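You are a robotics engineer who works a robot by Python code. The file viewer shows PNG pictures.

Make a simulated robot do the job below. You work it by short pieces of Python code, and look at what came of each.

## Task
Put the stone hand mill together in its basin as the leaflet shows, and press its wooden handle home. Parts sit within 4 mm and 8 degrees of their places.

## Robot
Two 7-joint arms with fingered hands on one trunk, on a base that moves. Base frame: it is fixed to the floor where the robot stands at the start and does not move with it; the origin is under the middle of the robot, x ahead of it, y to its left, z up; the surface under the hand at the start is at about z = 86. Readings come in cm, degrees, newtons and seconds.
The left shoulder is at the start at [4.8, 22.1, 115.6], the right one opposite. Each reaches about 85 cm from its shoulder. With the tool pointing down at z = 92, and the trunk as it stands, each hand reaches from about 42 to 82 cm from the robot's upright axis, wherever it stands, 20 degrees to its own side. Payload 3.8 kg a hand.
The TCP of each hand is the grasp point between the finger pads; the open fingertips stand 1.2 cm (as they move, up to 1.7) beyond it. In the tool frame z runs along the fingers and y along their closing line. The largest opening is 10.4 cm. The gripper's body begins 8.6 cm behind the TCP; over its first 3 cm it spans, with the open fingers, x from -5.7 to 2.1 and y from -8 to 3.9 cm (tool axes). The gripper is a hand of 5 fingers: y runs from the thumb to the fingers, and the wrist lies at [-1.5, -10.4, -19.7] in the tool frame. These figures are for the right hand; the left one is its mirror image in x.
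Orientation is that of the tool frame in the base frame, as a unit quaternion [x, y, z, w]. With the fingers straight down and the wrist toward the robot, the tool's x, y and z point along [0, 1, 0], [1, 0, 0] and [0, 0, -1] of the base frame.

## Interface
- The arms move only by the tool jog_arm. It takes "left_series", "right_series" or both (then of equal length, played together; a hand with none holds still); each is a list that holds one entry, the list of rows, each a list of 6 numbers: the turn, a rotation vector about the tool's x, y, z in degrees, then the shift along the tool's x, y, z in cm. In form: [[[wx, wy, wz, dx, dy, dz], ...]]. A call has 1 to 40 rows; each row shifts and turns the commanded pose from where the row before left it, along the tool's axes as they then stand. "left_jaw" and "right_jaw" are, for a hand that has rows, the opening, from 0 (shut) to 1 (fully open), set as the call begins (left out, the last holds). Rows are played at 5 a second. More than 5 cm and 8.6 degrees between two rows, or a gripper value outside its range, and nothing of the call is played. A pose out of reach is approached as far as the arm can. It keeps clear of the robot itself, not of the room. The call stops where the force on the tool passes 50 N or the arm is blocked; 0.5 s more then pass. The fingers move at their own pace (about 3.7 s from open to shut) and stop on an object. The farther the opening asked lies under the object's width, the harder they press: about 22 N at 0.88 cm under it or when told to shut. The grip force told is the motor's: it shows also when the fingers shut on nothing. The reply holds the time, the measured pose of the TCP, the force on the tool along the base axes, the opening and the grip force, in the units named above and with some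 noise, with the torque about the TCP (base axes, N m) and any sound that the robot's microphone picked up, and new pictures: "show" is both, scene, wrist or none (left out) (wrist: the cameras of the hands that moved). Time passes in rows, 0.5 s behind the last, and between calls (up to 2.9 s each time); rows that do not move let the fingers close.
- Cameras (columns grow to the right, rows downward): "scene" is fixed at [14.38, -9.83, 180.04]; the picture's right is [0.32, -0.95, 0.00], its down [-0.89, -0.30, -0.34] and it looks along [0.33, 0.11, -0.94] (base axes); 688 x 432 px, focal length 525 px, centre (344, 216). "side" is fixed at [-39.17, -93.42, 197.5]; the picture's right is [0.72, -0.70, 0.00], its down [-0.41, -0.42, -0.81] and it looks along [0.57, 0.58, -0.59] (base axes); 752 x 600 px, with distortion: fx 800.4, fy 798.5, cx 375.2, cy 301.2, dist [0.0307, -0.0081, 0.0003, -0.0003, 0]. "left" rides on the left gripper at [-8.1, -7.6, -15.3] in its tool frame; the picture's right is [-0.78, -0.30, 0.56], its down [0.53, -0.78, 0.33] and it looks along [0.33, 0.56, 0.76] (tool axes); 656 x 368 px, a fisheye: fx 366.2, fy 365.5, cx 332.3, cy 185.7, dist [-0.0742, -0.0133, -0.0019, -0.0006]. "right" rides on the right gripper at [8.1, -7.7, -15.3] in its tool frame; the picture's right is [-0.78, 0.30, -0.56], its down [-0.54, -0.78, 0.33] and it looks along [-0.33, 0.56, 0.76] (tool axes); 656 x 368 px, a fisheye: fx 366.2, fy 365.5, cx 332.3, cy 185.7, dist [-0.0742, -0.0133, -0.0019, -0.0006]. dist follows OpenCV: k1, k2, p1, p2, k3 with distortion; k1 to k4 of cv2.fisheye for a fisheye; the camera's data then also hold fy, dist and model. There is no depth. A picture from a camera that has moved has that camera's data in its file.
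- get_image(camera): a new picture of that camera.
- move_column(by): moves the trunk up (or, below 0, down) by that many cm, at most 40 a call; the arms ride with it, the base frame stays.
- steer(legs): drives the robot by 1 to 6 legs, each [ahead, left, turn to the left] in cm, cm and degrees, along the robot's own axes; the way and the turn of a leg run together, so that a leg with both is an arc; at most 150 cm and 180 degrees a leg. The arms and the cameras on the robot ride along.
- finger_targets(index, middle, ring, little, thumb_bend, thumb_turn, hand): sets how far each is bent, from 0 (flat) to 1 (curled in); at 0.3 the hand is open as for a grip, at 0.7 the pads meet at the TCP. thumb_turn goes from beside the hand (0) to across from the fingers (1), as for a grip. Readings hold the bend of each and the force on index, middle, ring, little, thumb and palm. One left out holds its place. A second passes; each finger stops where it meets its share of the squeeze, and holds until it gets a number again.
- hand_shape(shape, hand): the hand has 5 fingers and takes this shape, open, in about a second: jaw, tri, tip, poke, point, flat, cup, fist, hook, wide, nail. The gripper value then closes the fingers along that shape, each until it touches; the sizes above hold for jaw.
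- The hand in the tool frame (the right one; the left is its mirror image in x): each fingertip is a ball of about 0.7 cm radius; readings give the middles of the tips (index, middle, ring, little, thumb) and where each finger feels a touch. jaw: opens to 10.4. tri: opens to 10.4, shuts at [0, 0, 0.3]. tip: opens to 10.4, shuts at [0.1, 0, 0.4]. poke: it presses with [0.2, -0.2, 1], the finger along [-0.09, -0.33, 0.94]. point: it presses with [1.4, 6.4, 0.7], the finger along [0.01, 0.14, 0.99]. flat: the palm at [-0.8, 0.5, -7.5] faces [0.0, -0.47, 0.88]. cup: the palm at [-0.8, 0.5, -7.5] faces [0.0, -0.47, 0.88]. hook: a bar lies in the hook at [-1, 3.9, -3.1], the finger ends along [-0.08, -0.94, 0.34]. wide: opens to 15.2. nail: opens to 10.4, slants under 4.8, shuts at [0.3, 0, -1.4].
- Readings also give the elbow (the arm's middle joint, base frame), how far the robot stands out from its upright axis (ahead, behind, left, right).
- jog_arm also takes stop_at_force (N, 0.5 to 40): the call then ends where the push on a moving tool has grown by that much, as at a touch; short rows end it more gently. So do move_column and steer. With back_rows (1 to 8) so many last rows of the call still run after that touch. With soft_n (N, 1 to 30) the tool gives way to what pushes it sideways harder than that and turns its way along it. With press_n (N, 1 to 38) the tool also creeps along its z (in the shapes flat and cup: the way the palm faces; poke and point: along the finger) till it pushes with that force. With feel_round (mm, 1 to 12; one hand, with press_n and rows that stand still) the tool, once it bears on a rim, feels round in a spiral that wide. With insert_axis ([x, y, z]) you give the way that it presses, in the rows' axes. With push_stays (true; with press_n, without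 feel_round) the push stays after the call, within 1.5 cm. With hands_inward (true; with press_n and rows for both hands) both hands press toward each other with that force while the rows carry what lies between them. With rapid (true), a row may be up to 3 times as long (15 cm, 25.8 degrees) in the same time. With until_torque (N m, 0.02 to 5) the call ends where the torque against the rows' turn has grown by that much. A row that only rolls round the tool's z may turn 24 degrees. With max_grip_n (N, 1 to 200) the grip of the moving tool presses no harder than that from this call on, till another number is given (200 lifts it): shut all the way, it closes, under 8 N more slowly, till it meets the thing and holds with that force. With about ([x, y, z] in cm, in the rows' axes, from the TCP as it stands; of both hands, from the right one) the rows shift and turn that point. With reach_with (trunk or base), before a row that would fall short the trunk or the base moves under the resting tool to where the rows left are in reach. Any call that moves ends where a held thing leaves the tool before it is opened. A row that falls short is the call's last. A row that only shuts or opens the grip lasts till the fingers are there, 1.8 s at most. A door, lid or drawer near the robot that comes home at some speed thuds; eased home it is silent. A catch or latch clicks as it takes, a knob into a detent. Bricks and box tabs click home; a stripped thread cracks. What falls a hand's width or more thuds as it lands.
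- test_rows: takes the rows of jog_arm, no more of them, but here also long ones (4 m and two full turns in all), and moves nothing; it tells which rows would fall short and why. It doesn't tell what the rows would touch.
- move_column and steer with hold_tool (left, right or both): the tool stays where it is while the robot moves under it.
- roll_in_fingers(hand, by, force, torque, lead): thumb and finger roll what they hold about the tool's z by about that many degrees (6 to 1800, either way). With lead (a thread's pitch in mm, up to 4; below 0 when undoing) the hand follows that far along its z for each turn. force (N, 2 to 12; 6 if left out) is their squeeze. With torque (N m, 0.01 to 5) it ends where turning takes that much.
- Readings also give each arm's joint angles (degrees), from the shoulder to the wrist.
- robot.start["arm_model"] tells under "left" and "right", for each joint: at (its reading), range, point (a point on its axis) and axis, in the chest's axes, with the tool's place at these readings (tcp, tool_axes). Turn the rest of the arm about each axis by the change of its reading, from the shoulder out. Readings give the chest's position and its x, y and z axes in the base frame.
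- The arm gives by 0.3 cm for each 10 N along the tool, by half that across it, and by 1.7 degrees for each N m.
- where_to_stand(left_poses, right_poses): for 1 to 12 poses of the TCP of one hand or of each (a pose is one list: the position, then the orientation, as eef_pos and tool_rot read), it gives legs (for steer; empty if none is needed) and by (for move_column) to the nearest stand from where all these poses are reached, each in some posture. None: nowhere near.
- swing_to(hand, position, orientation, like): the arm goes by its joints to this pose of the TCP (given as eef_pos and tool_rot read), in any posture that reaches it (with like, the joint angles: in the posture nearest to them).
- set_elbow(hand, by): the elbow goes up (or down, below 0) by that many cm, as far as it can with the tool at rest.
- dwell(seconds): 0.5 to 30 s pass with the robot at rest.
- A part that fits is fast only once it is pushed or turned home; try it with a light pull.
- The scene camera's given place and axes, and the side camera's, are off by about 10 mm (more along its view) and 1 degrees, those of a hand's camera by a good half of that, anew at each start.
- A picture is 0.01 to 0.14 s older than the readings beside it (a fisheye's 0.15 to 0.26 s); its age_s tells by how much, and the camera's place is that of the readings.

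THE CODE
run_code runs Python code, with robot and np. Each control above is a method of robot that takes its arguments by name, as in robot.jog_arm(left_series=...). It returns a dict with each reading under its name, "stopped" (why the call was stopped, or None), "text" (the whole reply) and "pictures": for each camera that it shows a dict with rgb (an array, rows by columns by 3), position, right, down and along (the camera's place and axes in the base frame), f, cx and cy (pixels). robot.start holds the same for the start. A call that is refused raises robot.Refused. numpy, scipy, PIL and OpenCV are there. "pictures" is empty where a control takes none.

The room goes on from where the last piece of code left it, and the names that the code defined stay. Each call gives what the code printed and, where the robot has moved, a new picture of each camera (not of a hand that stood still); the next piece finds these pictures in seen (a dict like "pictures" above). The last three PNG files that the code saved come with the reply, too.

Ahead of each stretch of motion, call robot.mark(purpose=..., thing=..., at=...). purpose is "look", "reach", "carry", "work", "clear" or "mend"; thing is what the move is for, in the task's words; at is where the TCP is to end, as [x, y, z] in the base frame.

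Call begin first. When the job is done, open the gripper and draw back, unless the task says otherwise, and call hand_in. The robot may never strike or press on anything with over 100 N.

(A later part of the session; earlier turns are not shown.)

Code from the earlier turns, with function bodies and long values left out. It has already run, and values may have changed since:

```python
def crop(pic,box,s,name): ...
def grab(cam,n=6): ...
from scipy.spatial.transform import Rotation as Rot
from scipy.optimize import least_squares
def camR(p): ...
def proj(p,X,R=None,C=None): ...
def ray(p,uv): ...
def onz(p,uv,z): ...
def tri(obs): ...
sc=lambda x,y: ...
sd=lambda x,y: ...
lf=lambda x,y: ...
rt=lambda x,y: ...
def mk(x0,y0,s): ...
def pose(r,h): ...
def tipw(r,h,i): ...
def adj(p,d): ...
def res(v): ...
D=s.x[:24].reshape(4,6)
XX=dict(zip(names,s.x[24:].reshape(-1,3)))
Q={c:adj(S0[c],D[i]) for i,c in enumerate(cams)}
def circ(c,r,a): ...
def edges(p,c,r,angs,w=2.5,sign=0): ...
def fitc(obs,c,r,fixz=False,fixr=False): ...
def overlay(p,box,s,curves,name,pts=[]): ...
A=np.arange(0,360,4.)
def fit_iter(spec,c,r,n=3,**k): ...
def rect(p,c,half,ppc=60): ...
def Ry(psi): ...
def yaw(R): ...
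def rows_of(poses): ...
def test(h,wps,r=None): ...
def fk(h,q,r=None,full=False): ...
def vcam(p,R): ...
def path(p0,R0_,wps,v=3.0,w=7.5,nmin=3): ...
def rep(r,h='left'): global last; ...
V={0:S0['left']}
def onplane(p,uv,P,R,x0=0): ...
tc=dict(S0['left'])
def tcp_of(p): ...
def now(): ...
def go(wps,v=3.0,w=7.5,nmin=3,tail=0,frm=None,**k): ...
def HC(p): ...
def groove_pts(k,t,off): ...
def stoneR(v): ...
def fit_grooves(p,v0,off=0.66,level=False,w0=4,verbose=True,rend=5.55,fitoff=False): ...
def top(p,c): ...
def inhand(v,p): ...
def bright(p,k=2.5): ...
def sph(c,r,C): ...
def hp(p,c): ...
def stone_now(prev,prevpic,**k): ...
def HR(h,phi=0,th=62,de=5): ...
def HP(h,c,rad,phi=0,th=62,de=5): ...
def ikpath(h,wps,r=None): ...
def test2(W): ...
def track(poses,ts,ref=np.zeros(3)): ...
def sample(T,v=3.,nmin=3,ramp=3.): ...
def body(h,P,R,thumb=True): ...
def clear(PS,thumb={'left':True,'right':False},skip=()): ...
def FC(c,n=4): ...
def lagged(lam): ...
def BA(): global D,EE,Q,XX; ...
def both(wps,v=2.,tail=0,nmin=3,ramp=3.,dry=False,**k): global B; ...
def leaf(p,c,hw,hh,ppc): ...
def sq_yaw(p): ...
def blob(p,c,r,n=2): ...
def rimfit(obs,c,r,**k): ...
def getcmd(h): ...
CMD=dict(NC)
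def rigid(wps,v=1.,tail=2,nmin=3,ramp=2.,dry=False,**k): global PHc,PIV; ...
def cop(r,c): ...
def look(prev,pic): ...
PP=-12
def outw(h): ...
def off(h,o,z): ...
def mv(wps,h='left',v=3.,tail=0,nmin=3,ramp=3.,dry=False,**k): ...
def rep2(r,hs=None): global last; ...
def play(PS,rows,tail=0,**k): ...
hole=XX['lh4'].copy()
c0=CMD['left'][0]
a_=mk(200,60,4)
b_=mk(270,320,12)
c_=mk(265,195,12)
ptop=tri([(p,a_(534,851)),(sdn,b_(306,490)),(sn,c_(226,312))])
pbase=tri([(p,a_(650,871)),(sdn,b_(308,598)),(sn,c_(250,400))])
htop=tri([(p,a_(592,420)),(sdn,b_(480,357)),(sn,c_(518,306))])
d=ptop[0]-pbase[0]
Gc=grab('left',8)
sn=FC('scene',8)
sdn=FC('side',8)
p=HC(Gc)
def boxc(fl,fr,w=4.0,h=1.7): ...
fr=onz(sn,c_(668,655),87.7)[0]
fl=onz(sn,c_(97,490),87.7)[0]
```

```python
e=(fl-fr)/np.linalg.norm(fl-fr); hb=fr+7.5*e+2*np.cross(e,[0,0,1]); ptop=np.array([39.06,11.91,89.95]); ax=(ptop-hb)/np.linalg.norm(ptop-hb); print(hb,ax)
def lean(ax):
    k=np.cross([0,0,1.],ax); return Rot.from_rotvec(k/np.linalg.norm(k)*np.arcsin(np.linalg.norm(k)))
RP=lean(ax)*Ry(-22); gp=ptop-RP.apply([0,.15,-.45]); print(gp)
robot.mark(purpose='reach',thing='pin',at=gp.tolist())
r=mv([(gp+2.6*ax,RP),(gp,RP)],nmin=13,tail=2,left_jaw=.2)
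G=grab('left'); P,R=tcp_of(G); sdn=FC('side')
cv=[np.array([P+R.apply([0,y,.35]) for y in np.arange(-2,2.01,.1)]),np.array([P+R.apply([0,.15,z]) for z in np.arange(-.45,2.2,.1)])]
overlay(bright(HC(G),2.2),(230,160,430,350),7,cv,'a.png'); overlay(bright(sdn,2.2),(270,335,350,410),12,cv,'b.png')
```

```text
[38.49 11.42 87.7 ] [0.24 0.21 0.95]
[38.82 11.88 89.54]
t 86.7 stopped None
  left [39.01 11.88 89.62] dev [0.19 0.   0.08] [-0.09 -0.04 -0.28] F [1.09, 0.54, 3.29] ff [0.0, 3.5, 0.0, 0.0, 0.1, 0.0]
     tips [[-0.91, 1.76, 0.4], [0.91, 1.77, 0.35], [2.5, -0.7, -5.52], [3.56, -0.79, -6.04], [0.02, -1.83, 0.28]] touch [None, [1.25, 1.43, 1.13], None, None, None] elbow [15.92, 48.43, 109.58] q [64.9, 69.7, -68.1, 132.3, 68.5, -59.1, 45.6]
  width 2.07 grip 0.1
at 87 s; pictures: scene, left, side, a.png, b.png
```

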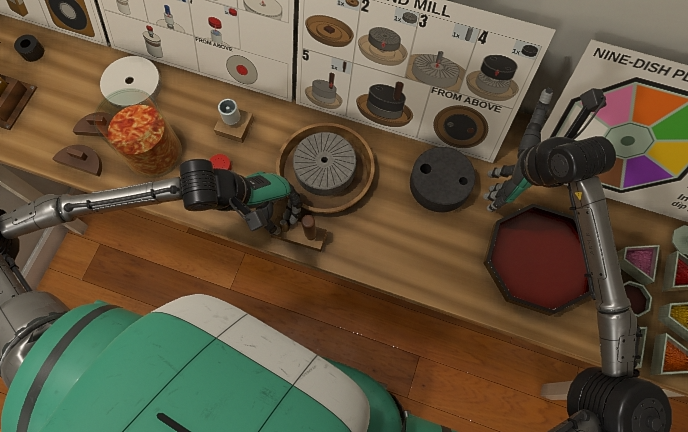

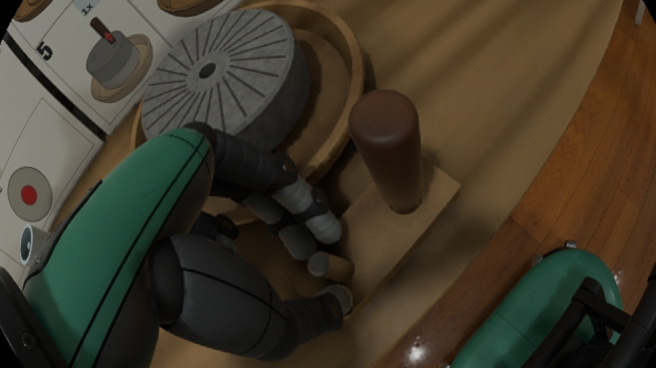

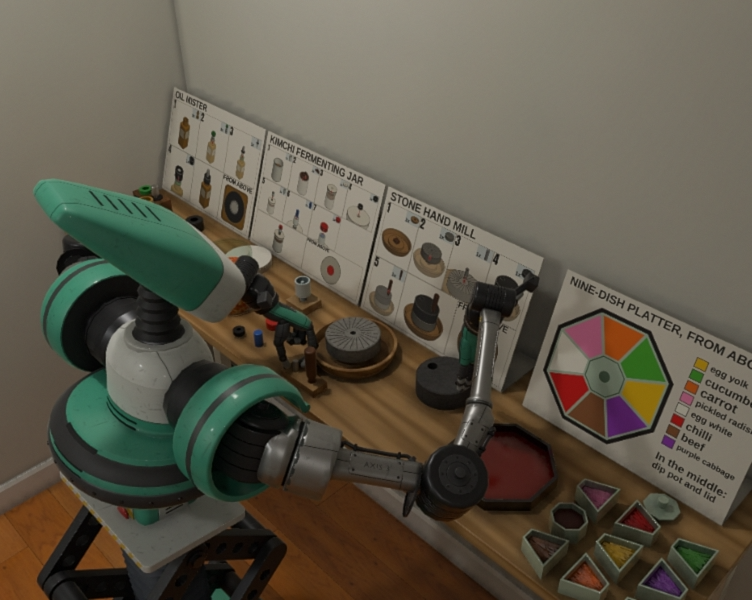

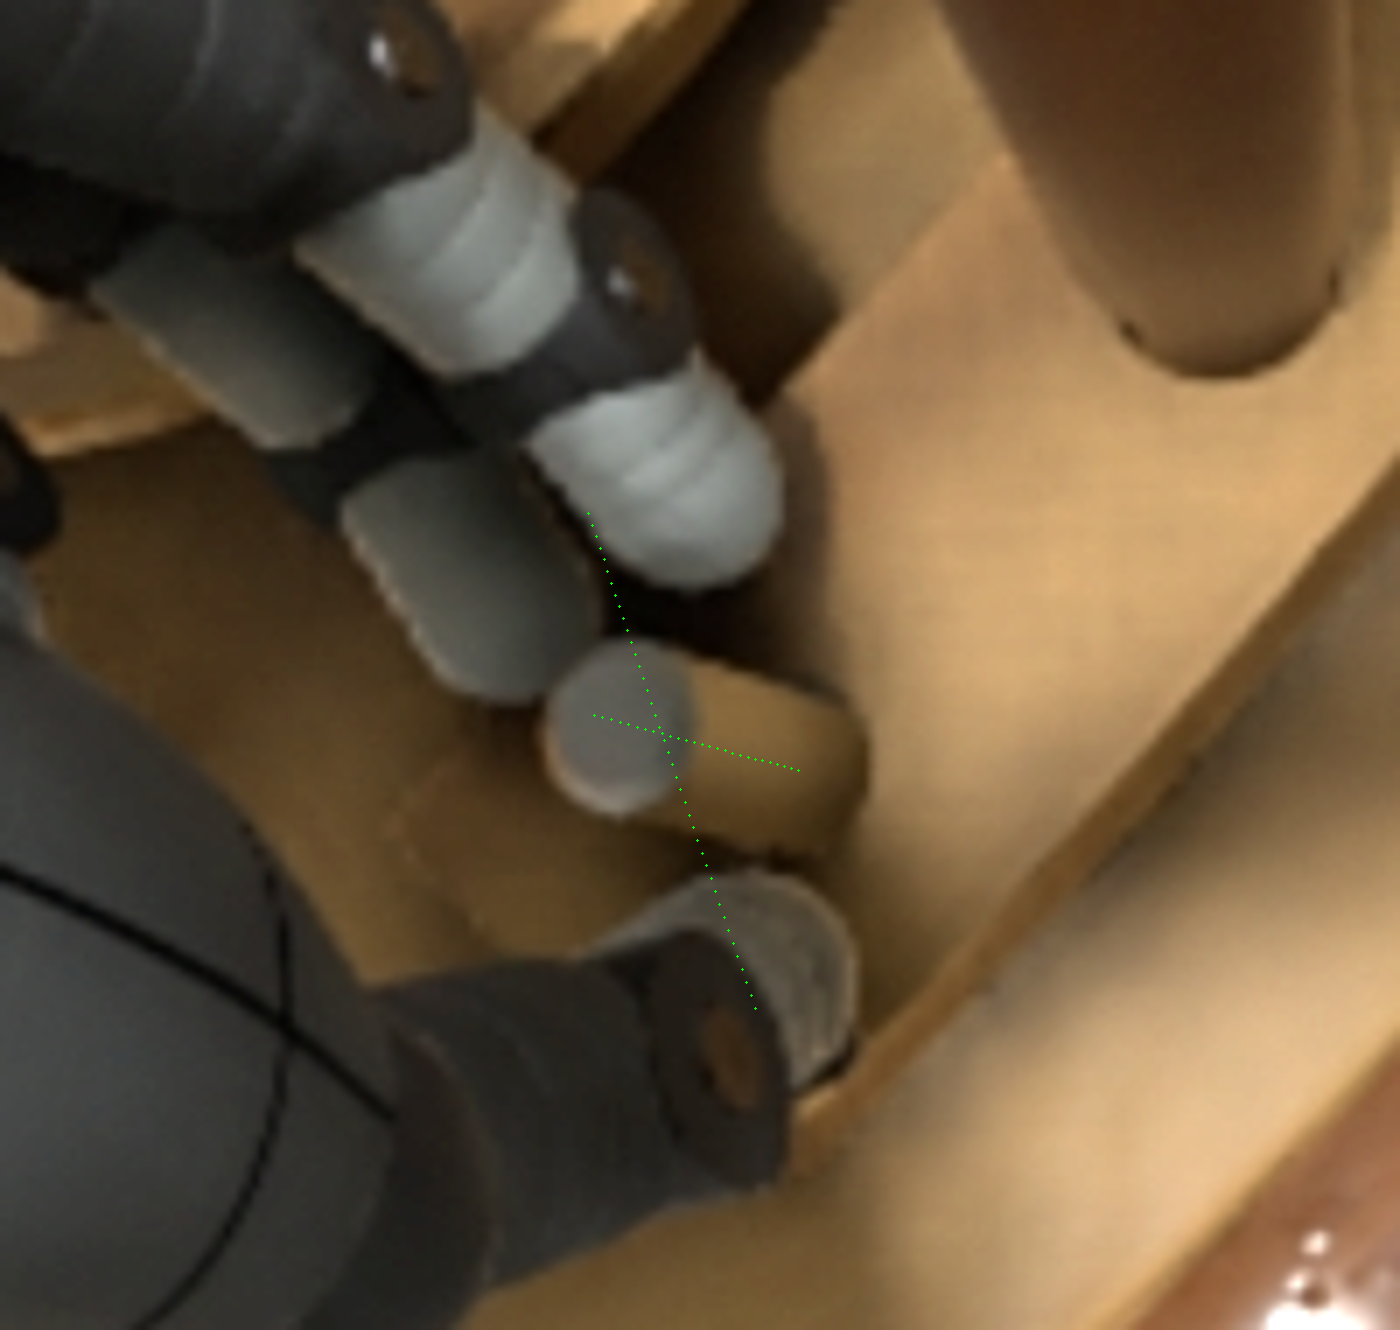

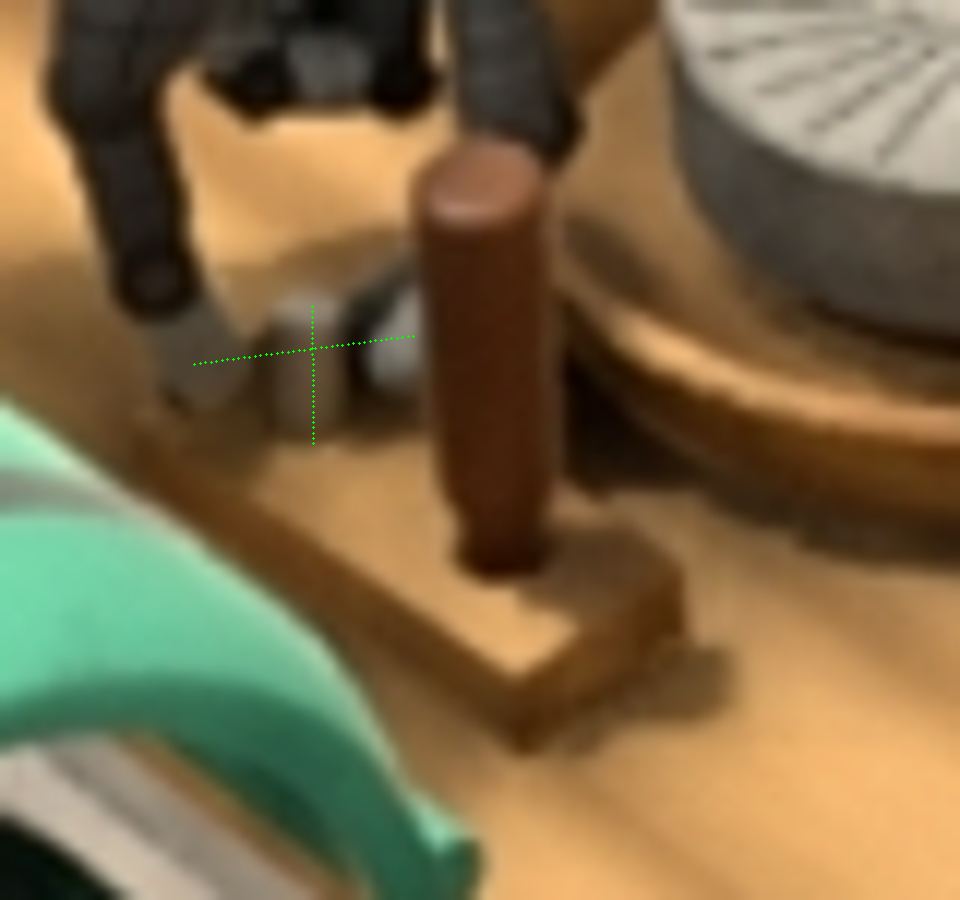

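```python
gp=gp+RP.apply([-.14,0,-.18])
r=mv([(gp,RP)],nmin=1,ramp=1.)
r=rep2(robot.jog_arm(left_series=[[[0.]*6]*3],left_jaw=0,max_grip_n=7),['left']); print(r['left_width'],r['left_grip_force'])
Ga=grab('left',3); crop(bright(Ga,2.2),(230,160,430,350),6,'a.png')
ff=r['left_finger forces']
if min(ff[0],ff[1],ff[4])>1:
    robot.mark(purpose='carry',thing='pin',at=[hole[0],hole[1],93.2])
    r=mv([(gp+.8*ax,RP),(gp+1.6*ax+[0,0,.6],RP)],v=.35,ramp=2.,tail=2)
    Gb=grab('left',3); crop(bright(Gb,2.2),(230,160,430,350),6,'b.png'); sdn=FC('side'); crop(bright(sdn,2),(270,325,350,410),12,'c.png')
```

```text
t 87.4 stopped None
  left [38.79 11.81 89.73] dev [-0.02  0.02 -0.02] [ 0.05  0.21 -0.16] F [0.9, 0.8, 0.9] ff [0.0, 1.2, 0.0, 0.1, 0.0, 0.1]
     tips [[-0.91, 1.76, 0.4], [0.91, 1.72, 0.42], [2.5, -0.7, -5.52], [3.56, -0.79, -6.04], [0.02, -1.83, 0.28]] touch [None, [1.35, 1.53, 1.17], None, None, None] elbow [15.92, 48.43, 109.58] q [65.0, 69.7, -68.0, 132.7, 68.6, -59.5, 45.9]
  width 2.07 grip 0.2
t 89.5 stopped None
  left [38.79 11.81 89.71] dev [-0.02  0.02 -0.04] [ 0.05  0.21 -0.16] F [0.15, 0.02, 0.35] ff [2.0, 3.0, 0.1, 0.0, 5.2, 0.1]
     tips [[-0.86, 0.94, 0.45], [0.9, 0.9, 0.38], [2.46, -0.6, -6.38], [3.7, -0.65, -6.94], [-0.05, -0.95, 0.29]] touch [[-0.54, 0.6, 0.32], [0.41, 0.63, 0.69], None, None, [-0.01, -0.41, 0.26]] elbow [15.92, 48.43, 109.58] q [65.0, 69.7, -68.1, 132.6, 68.7, -59.4, 45.9]
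0.44 5.9
t 91.7 stopped None
  left [39.3  12.27 91.86] dev [ 0.11  0.15 -0.01] [ 0.05  0.21 -0.16] F [0.12, 0.35, -0.8] ff [3.3, 4.4, 0.0, 0.0, 6.2, 0.0]
     tips [[-0.86, 0.94, 0.45], [0.9, 0.9, 0.38], [2.67, -0.43, -6.56], [3.69, -0.49, -7.05], [-0.07, -0.9, 0.33]] touch [[-0.52, 0.59, 0.39], [0.39, 0.59, 0.58], None, None, [0.0, -0.44, 0.38]] elbow [16.36, 48.75, 110.74] q [69.3, 70.2, -68.1, 132.5, 72.9, -61.2, 45.1]
  width 0.43 grip 7.1
at 92 s; pictures: scene, left, side, a.png, b.png, c.png
```

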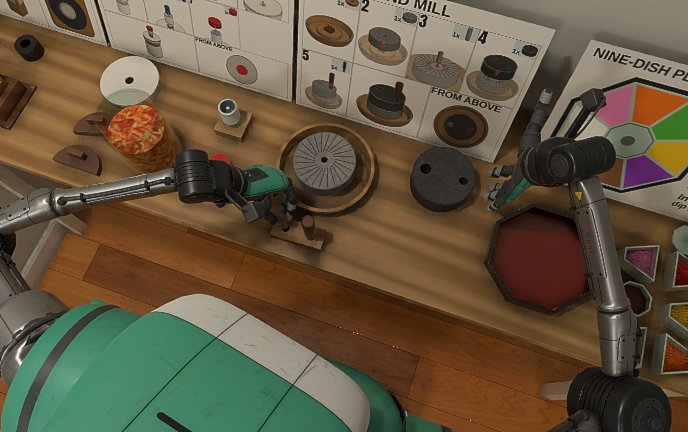

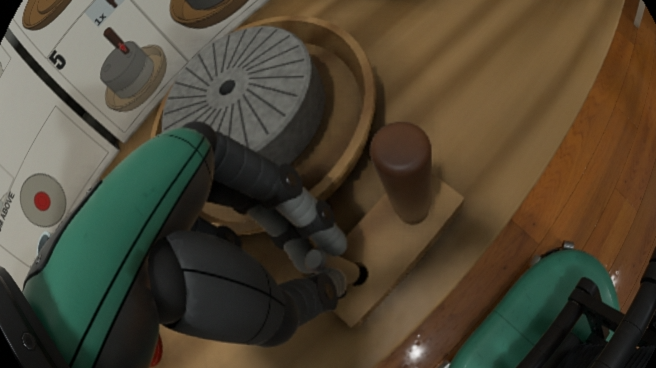

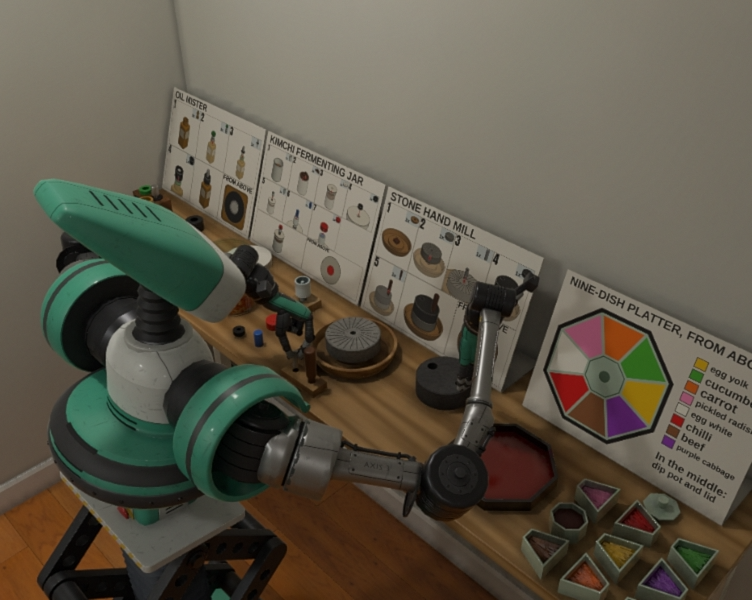

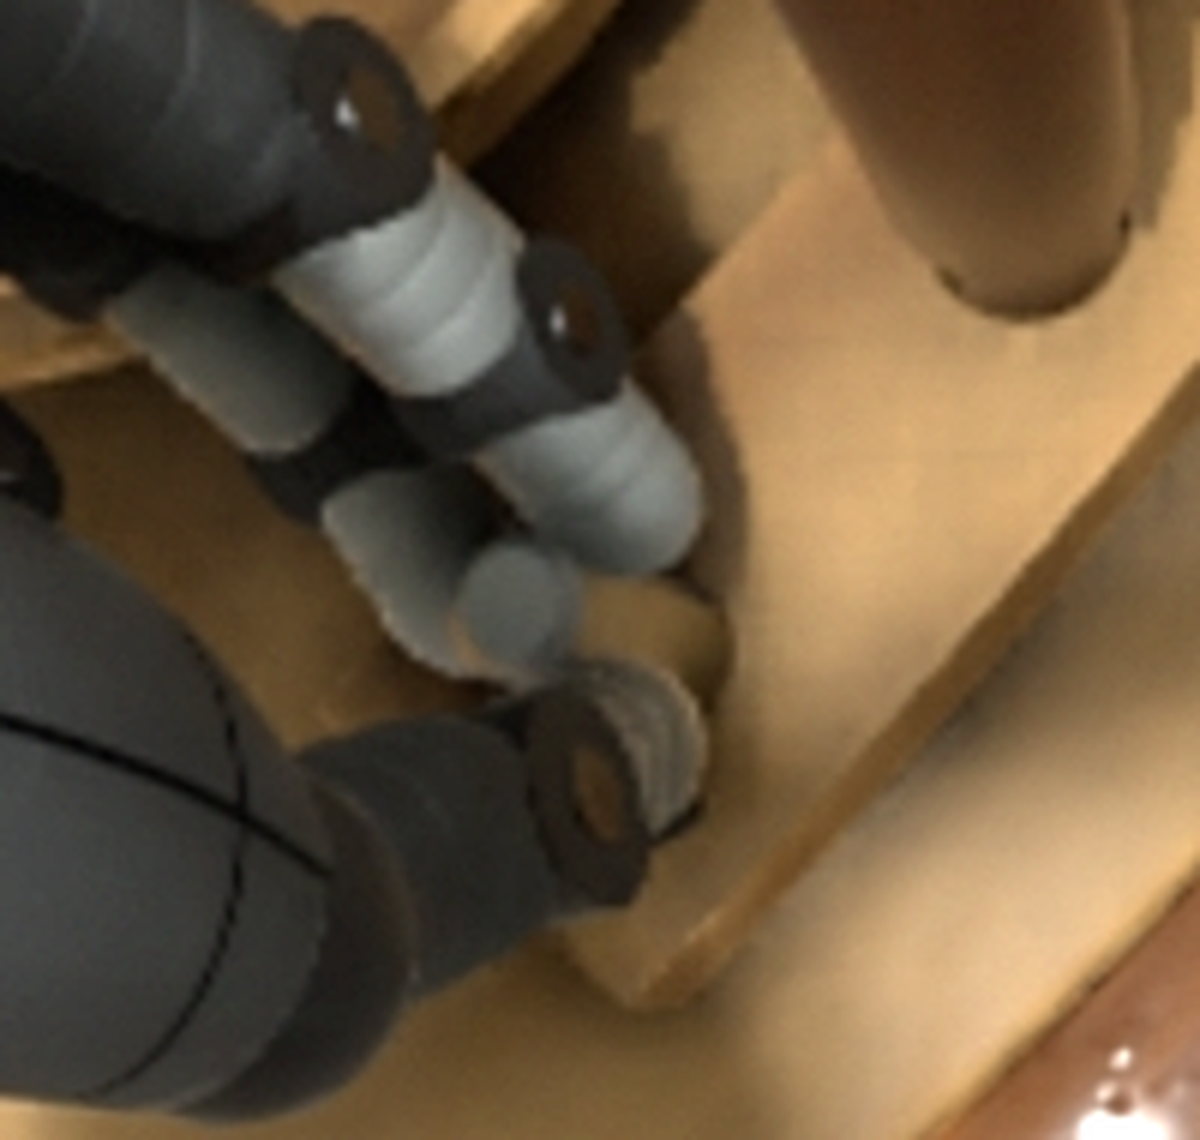

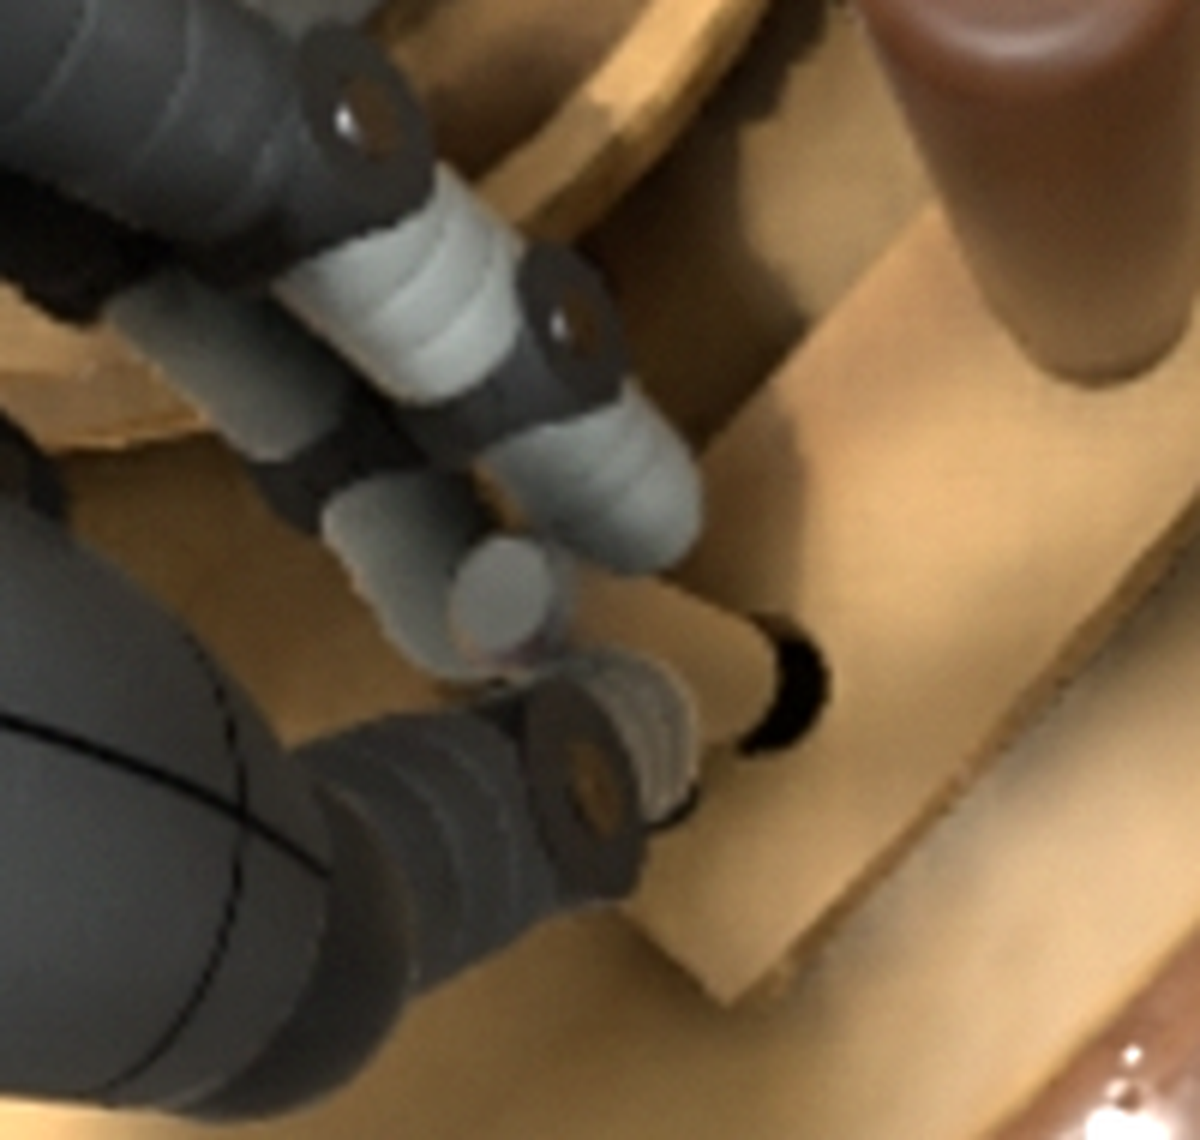

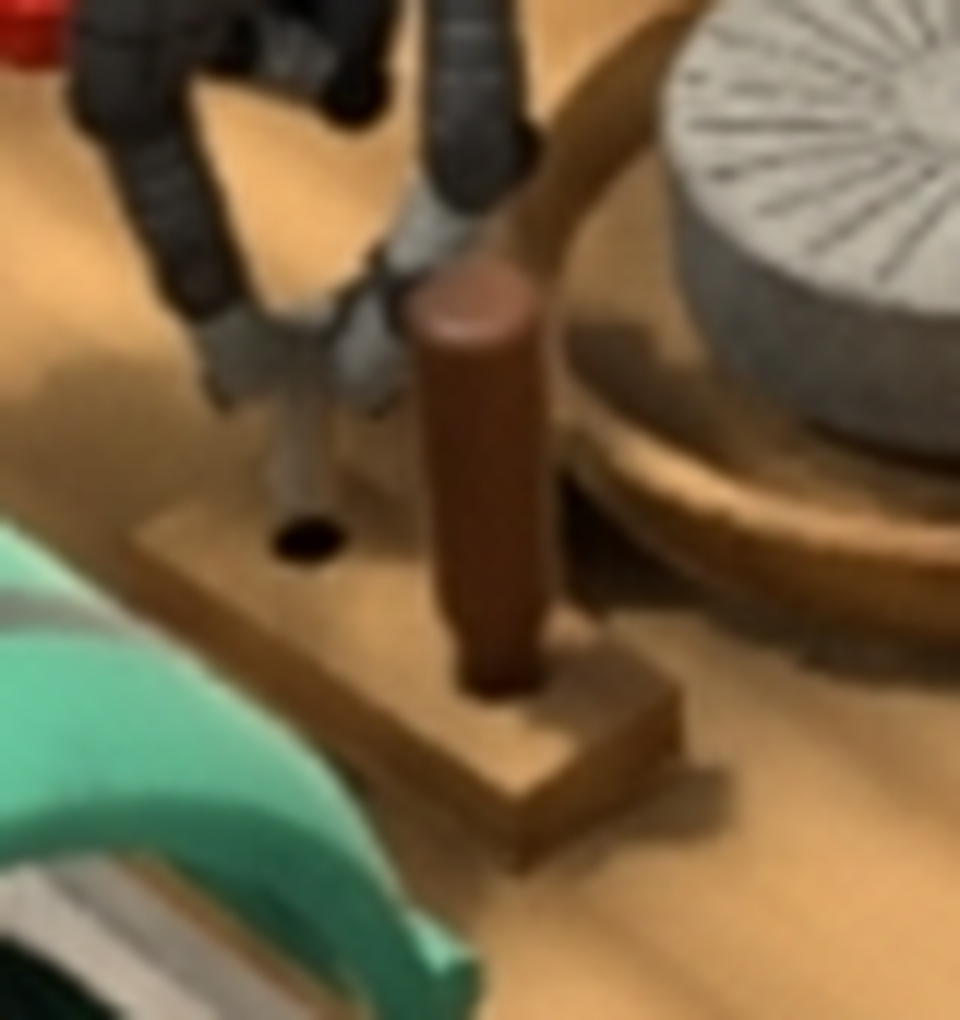

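```python
h6=mk(230,160,6); s12=mk(270,325,12); P,R=tcp_of(Gb); p=HC(Gb)
t_=tri([(p,h6(502,595)),(sdn,s12(308,318))]); b_=tri([(p,h6(720,683)),(sdn,s12(298,505))])
print(R.inv().apply(t_[0]-P),t_[1],R.inv().apply(b_[0]-P),b_[1],np.linalg.norm(t_[0]-b_[0]))
tcc=adj(tc,D[2])
def pinfit(ut,ub,c0=(-.03,.1,.4),L=3.8,extra=None):
    def f(v):
        t,d=v[:3],np.r_[v[3:5],np.sqrt(1-v[3]**2-v[4]**2)]; c=t+d*(c0[2]-t[2])/d[2]
        o=[(proj(tcc,t)[0]-ut)/.5,(proj(tcc,t+v[5]*d)[0]-ub)/.8,(c[:2]-c0[:2])/.06,[(v[5]-L)/.15]]
        if extra: o.append(extra(t,t+v[5]*d))
        return np.concatenate(o)
    s=least_squares(f,[0,0,-.4,0,0,L]); v=s.x; return v[:3],np.r_[v[3:5],np.sqrt(1-v[3]**2-v[4]**2)],v[5],s.fun
pt,pd,pL,e=pinfit(h6(502,595),h6(720,683),extra=lambda t,b:(proj(sdn,P+R.apply(b))[0]-proj(sdn,P+R.apply(t))[0]-(np.array(s12(298,505))-s12(308,318)))/.8); print(pt,pd,pL,e)
def upright(d,psi):
    R=Ry(psi); return lean(-R.apply(d)).inv()*R
RI=upright(pd,-52); over=hole+[0,0,.8]-RI.apply(pt+pL*pd); print(over)
half=Rot.from_rotvec((RI*RP.inv()).as_rotvec()*.25)*RP
r=mv([([42.5,12,96.5],half),(over+[-1.2,.4,.9],RI),(over,RI)],v=2.,tail=2)
V[7]=grab('left'); sn=FC('scene'); sdn=FC('side'); rn=FC('right'); P,R=tcp_of(V[7])
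def cyl(t,b,r):
    d=(b-t)/np.linalg.norm(b-t); u=np.cross(d,[1,0,0]); u/=np.linalg.norm(u); w=np.cross(d,u); a=np.radians(np.arange(0,360,12))
    return [c+r*(np.outer(np.cos(a),u)+np.outer(np.sin(a),w)) for c in(t,b)]
cv=cyl(P+R.apply(pt),P+R.apply(pt+pL*pd),.55)+[circ(hole,.65,A[::3])]
overlay(bright(HC(V[7]),2.),(280,210,420,330),10,cv,'a.png'); overlay(bright(sdn,1.8),(325,295,385,355),16,cv,'b.png'); overlay(bright(rn,2),(220,310,320,368),12,cv,'c.png')
```

```text
[ 0.06  0.28 -0.34] [array([1. , 1.6]), array([ 0.4, -0.3])] [0.28 0.15 3.26] [array([0.7, 1.3]), array([ 0.3, -0.2])] 3.607200944246266
[-0.17  0.15 -0.76] [ 0.09 -0.01  1.  ] 3.740479154623219 [-0.07  0.19 -0.14  0.29 -0.67  0.66 -0.4   0.28  0.56]
[52.59  8.83 95.56]
t 94.7 stopped None
  left [52.7   8.92 95.54] dev [ 0.11  0.09 -0.02] [-0.02 -0.02  0.1 ] F [0.33, 0.04, -0.61] ff [3.4, 4.1, 0.0, 0.0, 6.1, 0.1]
     tips [[-0.91, 0.9, 0.35], [0.9, 0.9, 0.38], [2.67, -0.43, -6.56], [3.69, -0.49, -7.05], [0.0, -0.98, 0.31]] touch [[-0.55, 0.57, 0.27], [0.38, 0.66, 0.6], None, None, [-0.03, -0.4, 0.33]] elbow [25.69, 42.08, 109.37] q [77.4, 47.9, -66.1, 101.5, 84.4, -63.3, -1.5]
  width 0.56 grip 6.5
at 95 s; pictures: scene, left, side, a.png, b.png, c.png
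```

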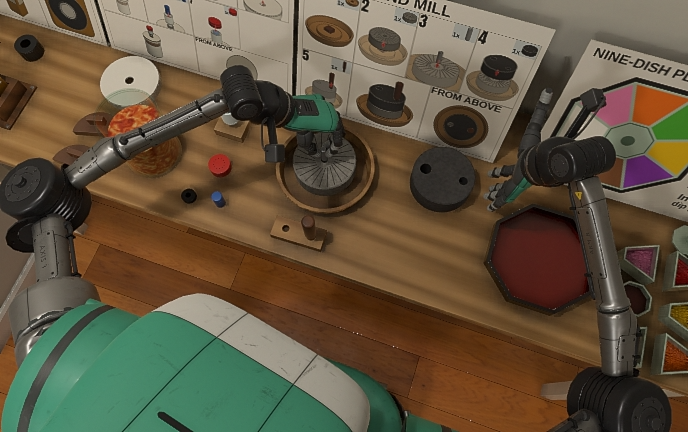

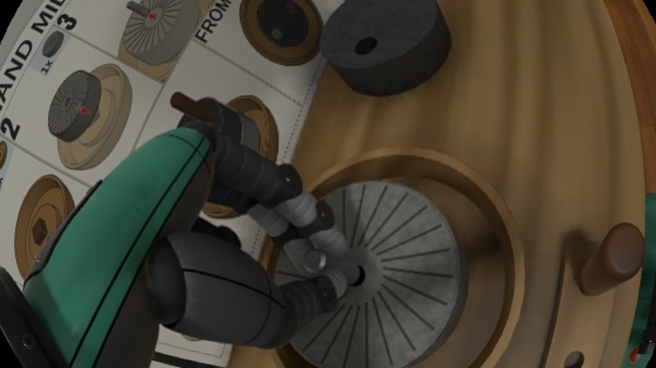

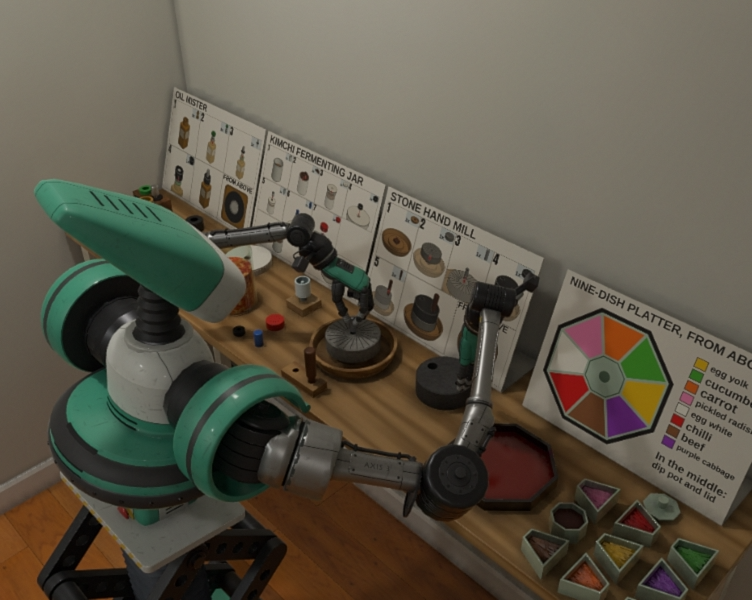

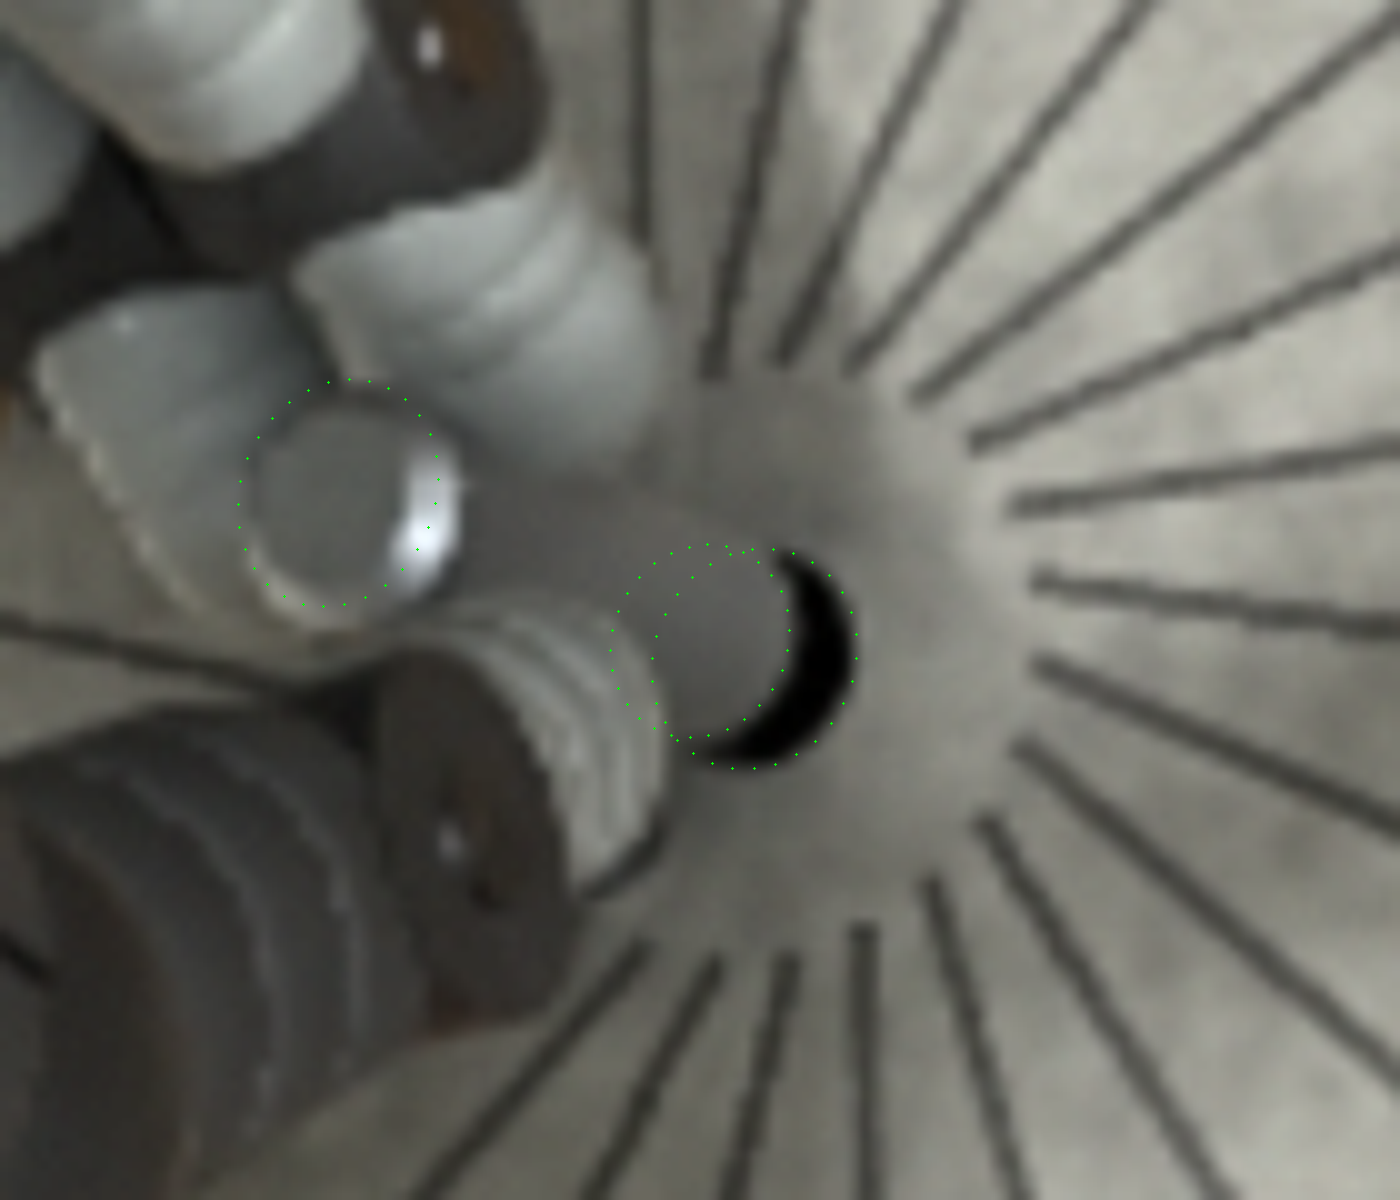

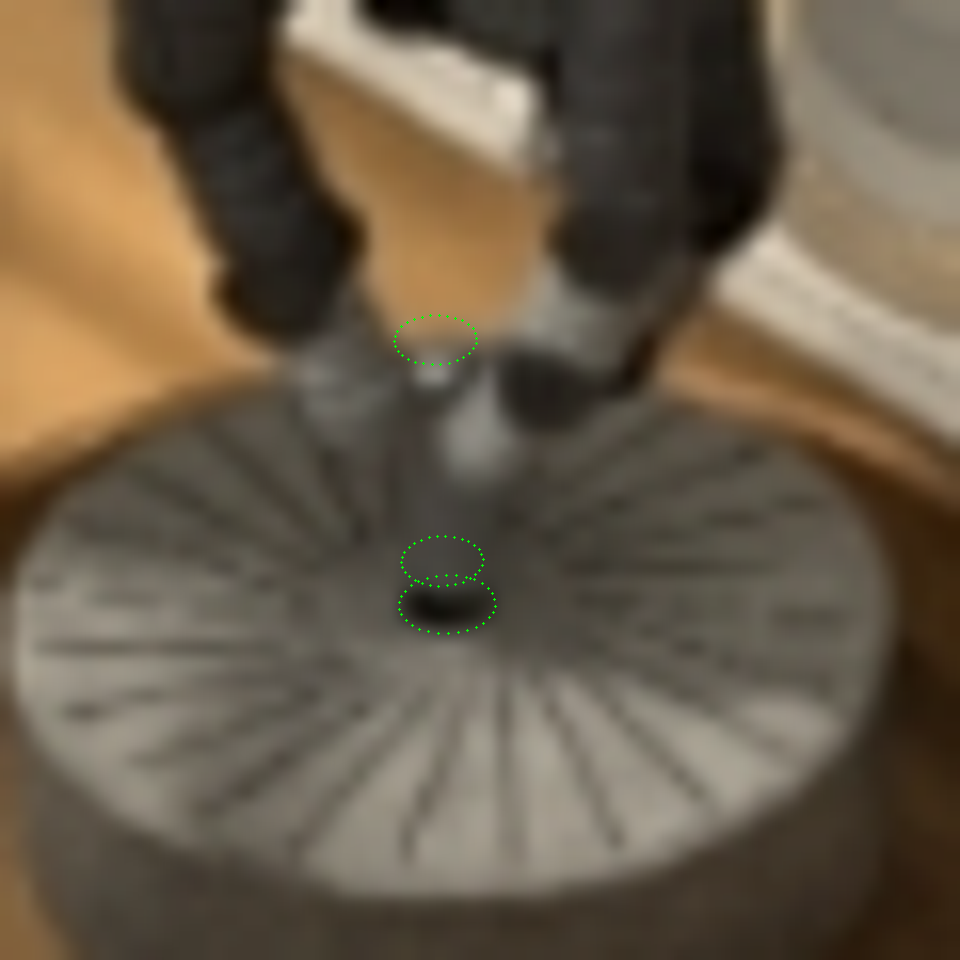

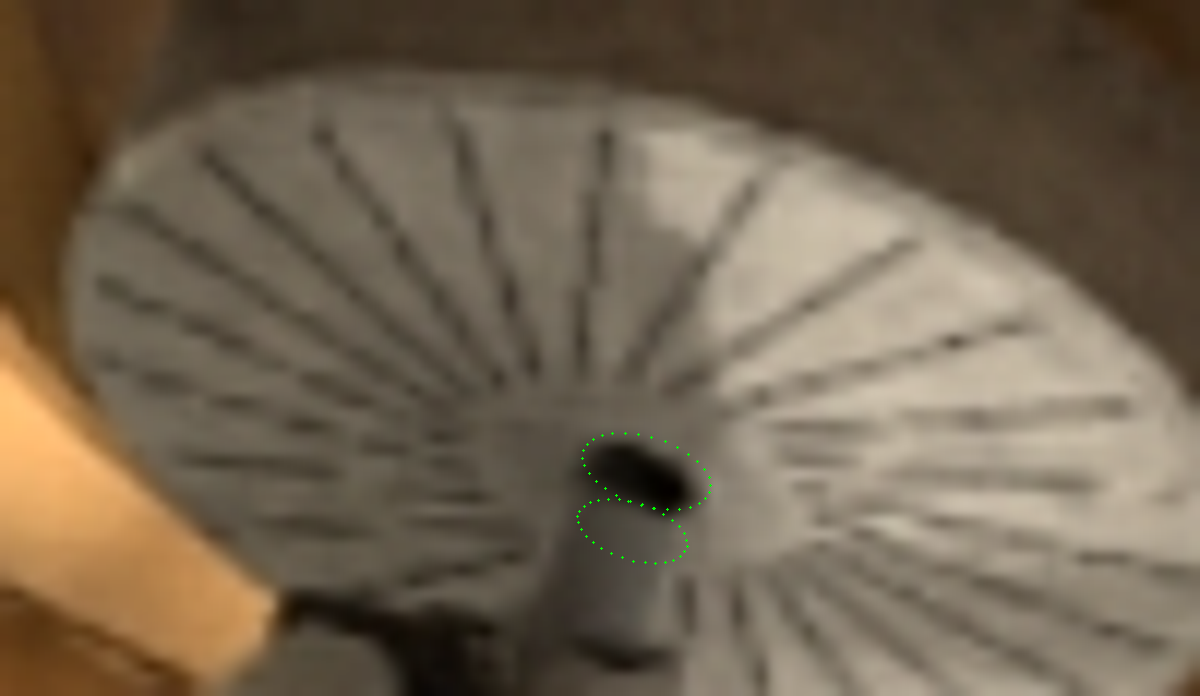

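```python
r=mv([(over+[-.07,0,-.4],RI),([over[0]-.07,over[1],93.0],RI)],v=.3,ramp=1.,tail=2,stop_at_force=3)
G=grab('left'); sdn=FC('side'); rn=FC('right'); P,R=tcp_of(G); print(P)
cv=cyl(P+R.apply(pt),P+R.apply(pt+pL*pd),.55)+[circ(hole,.65,A[::3])]
overlay(bright(HC(G),2.),(280,210,420,330),8,cv,'a.png'); overlay(bright(sdn,1.8),(325,295,385,355),14,cv,'b.png'); overlay(bright(rn,2),(220,310,320,368),12,cv,'c.png')
```

```text
t 97.0 stopped None
  left [52.56  8.74 93.07] dev [ 0.04 -0.09  0.07] [-0.05 -0.27  0.22] F [0.17, 0.36, 1.41] ff [3.2, 7.4, 0.0, 0.0, 6.5, 0.0]
     tips [[-0.91, 0.9, 0.35], [0.92, 0.79, 0.44], [2.67, -0.43, -6.56], [3.69, -0.49, -7.05], [0.0, -0.98, 0.31]] touch [[-0.52, 0.49, 0.31], [0.72, 0.56, 0.8], None, None, [0.02, -0.42, 0.25]] elbow [25.28, 42.24, 108.29] q [74.8, 48.2, -66.9, 101.5, 82.6, -60.7, -2.1]
  width 0.57 grip 7.0
[52.52  8.71 93.  ]
at 97 s; pictures: scene, left, side, a.png, b.png, c.png
```

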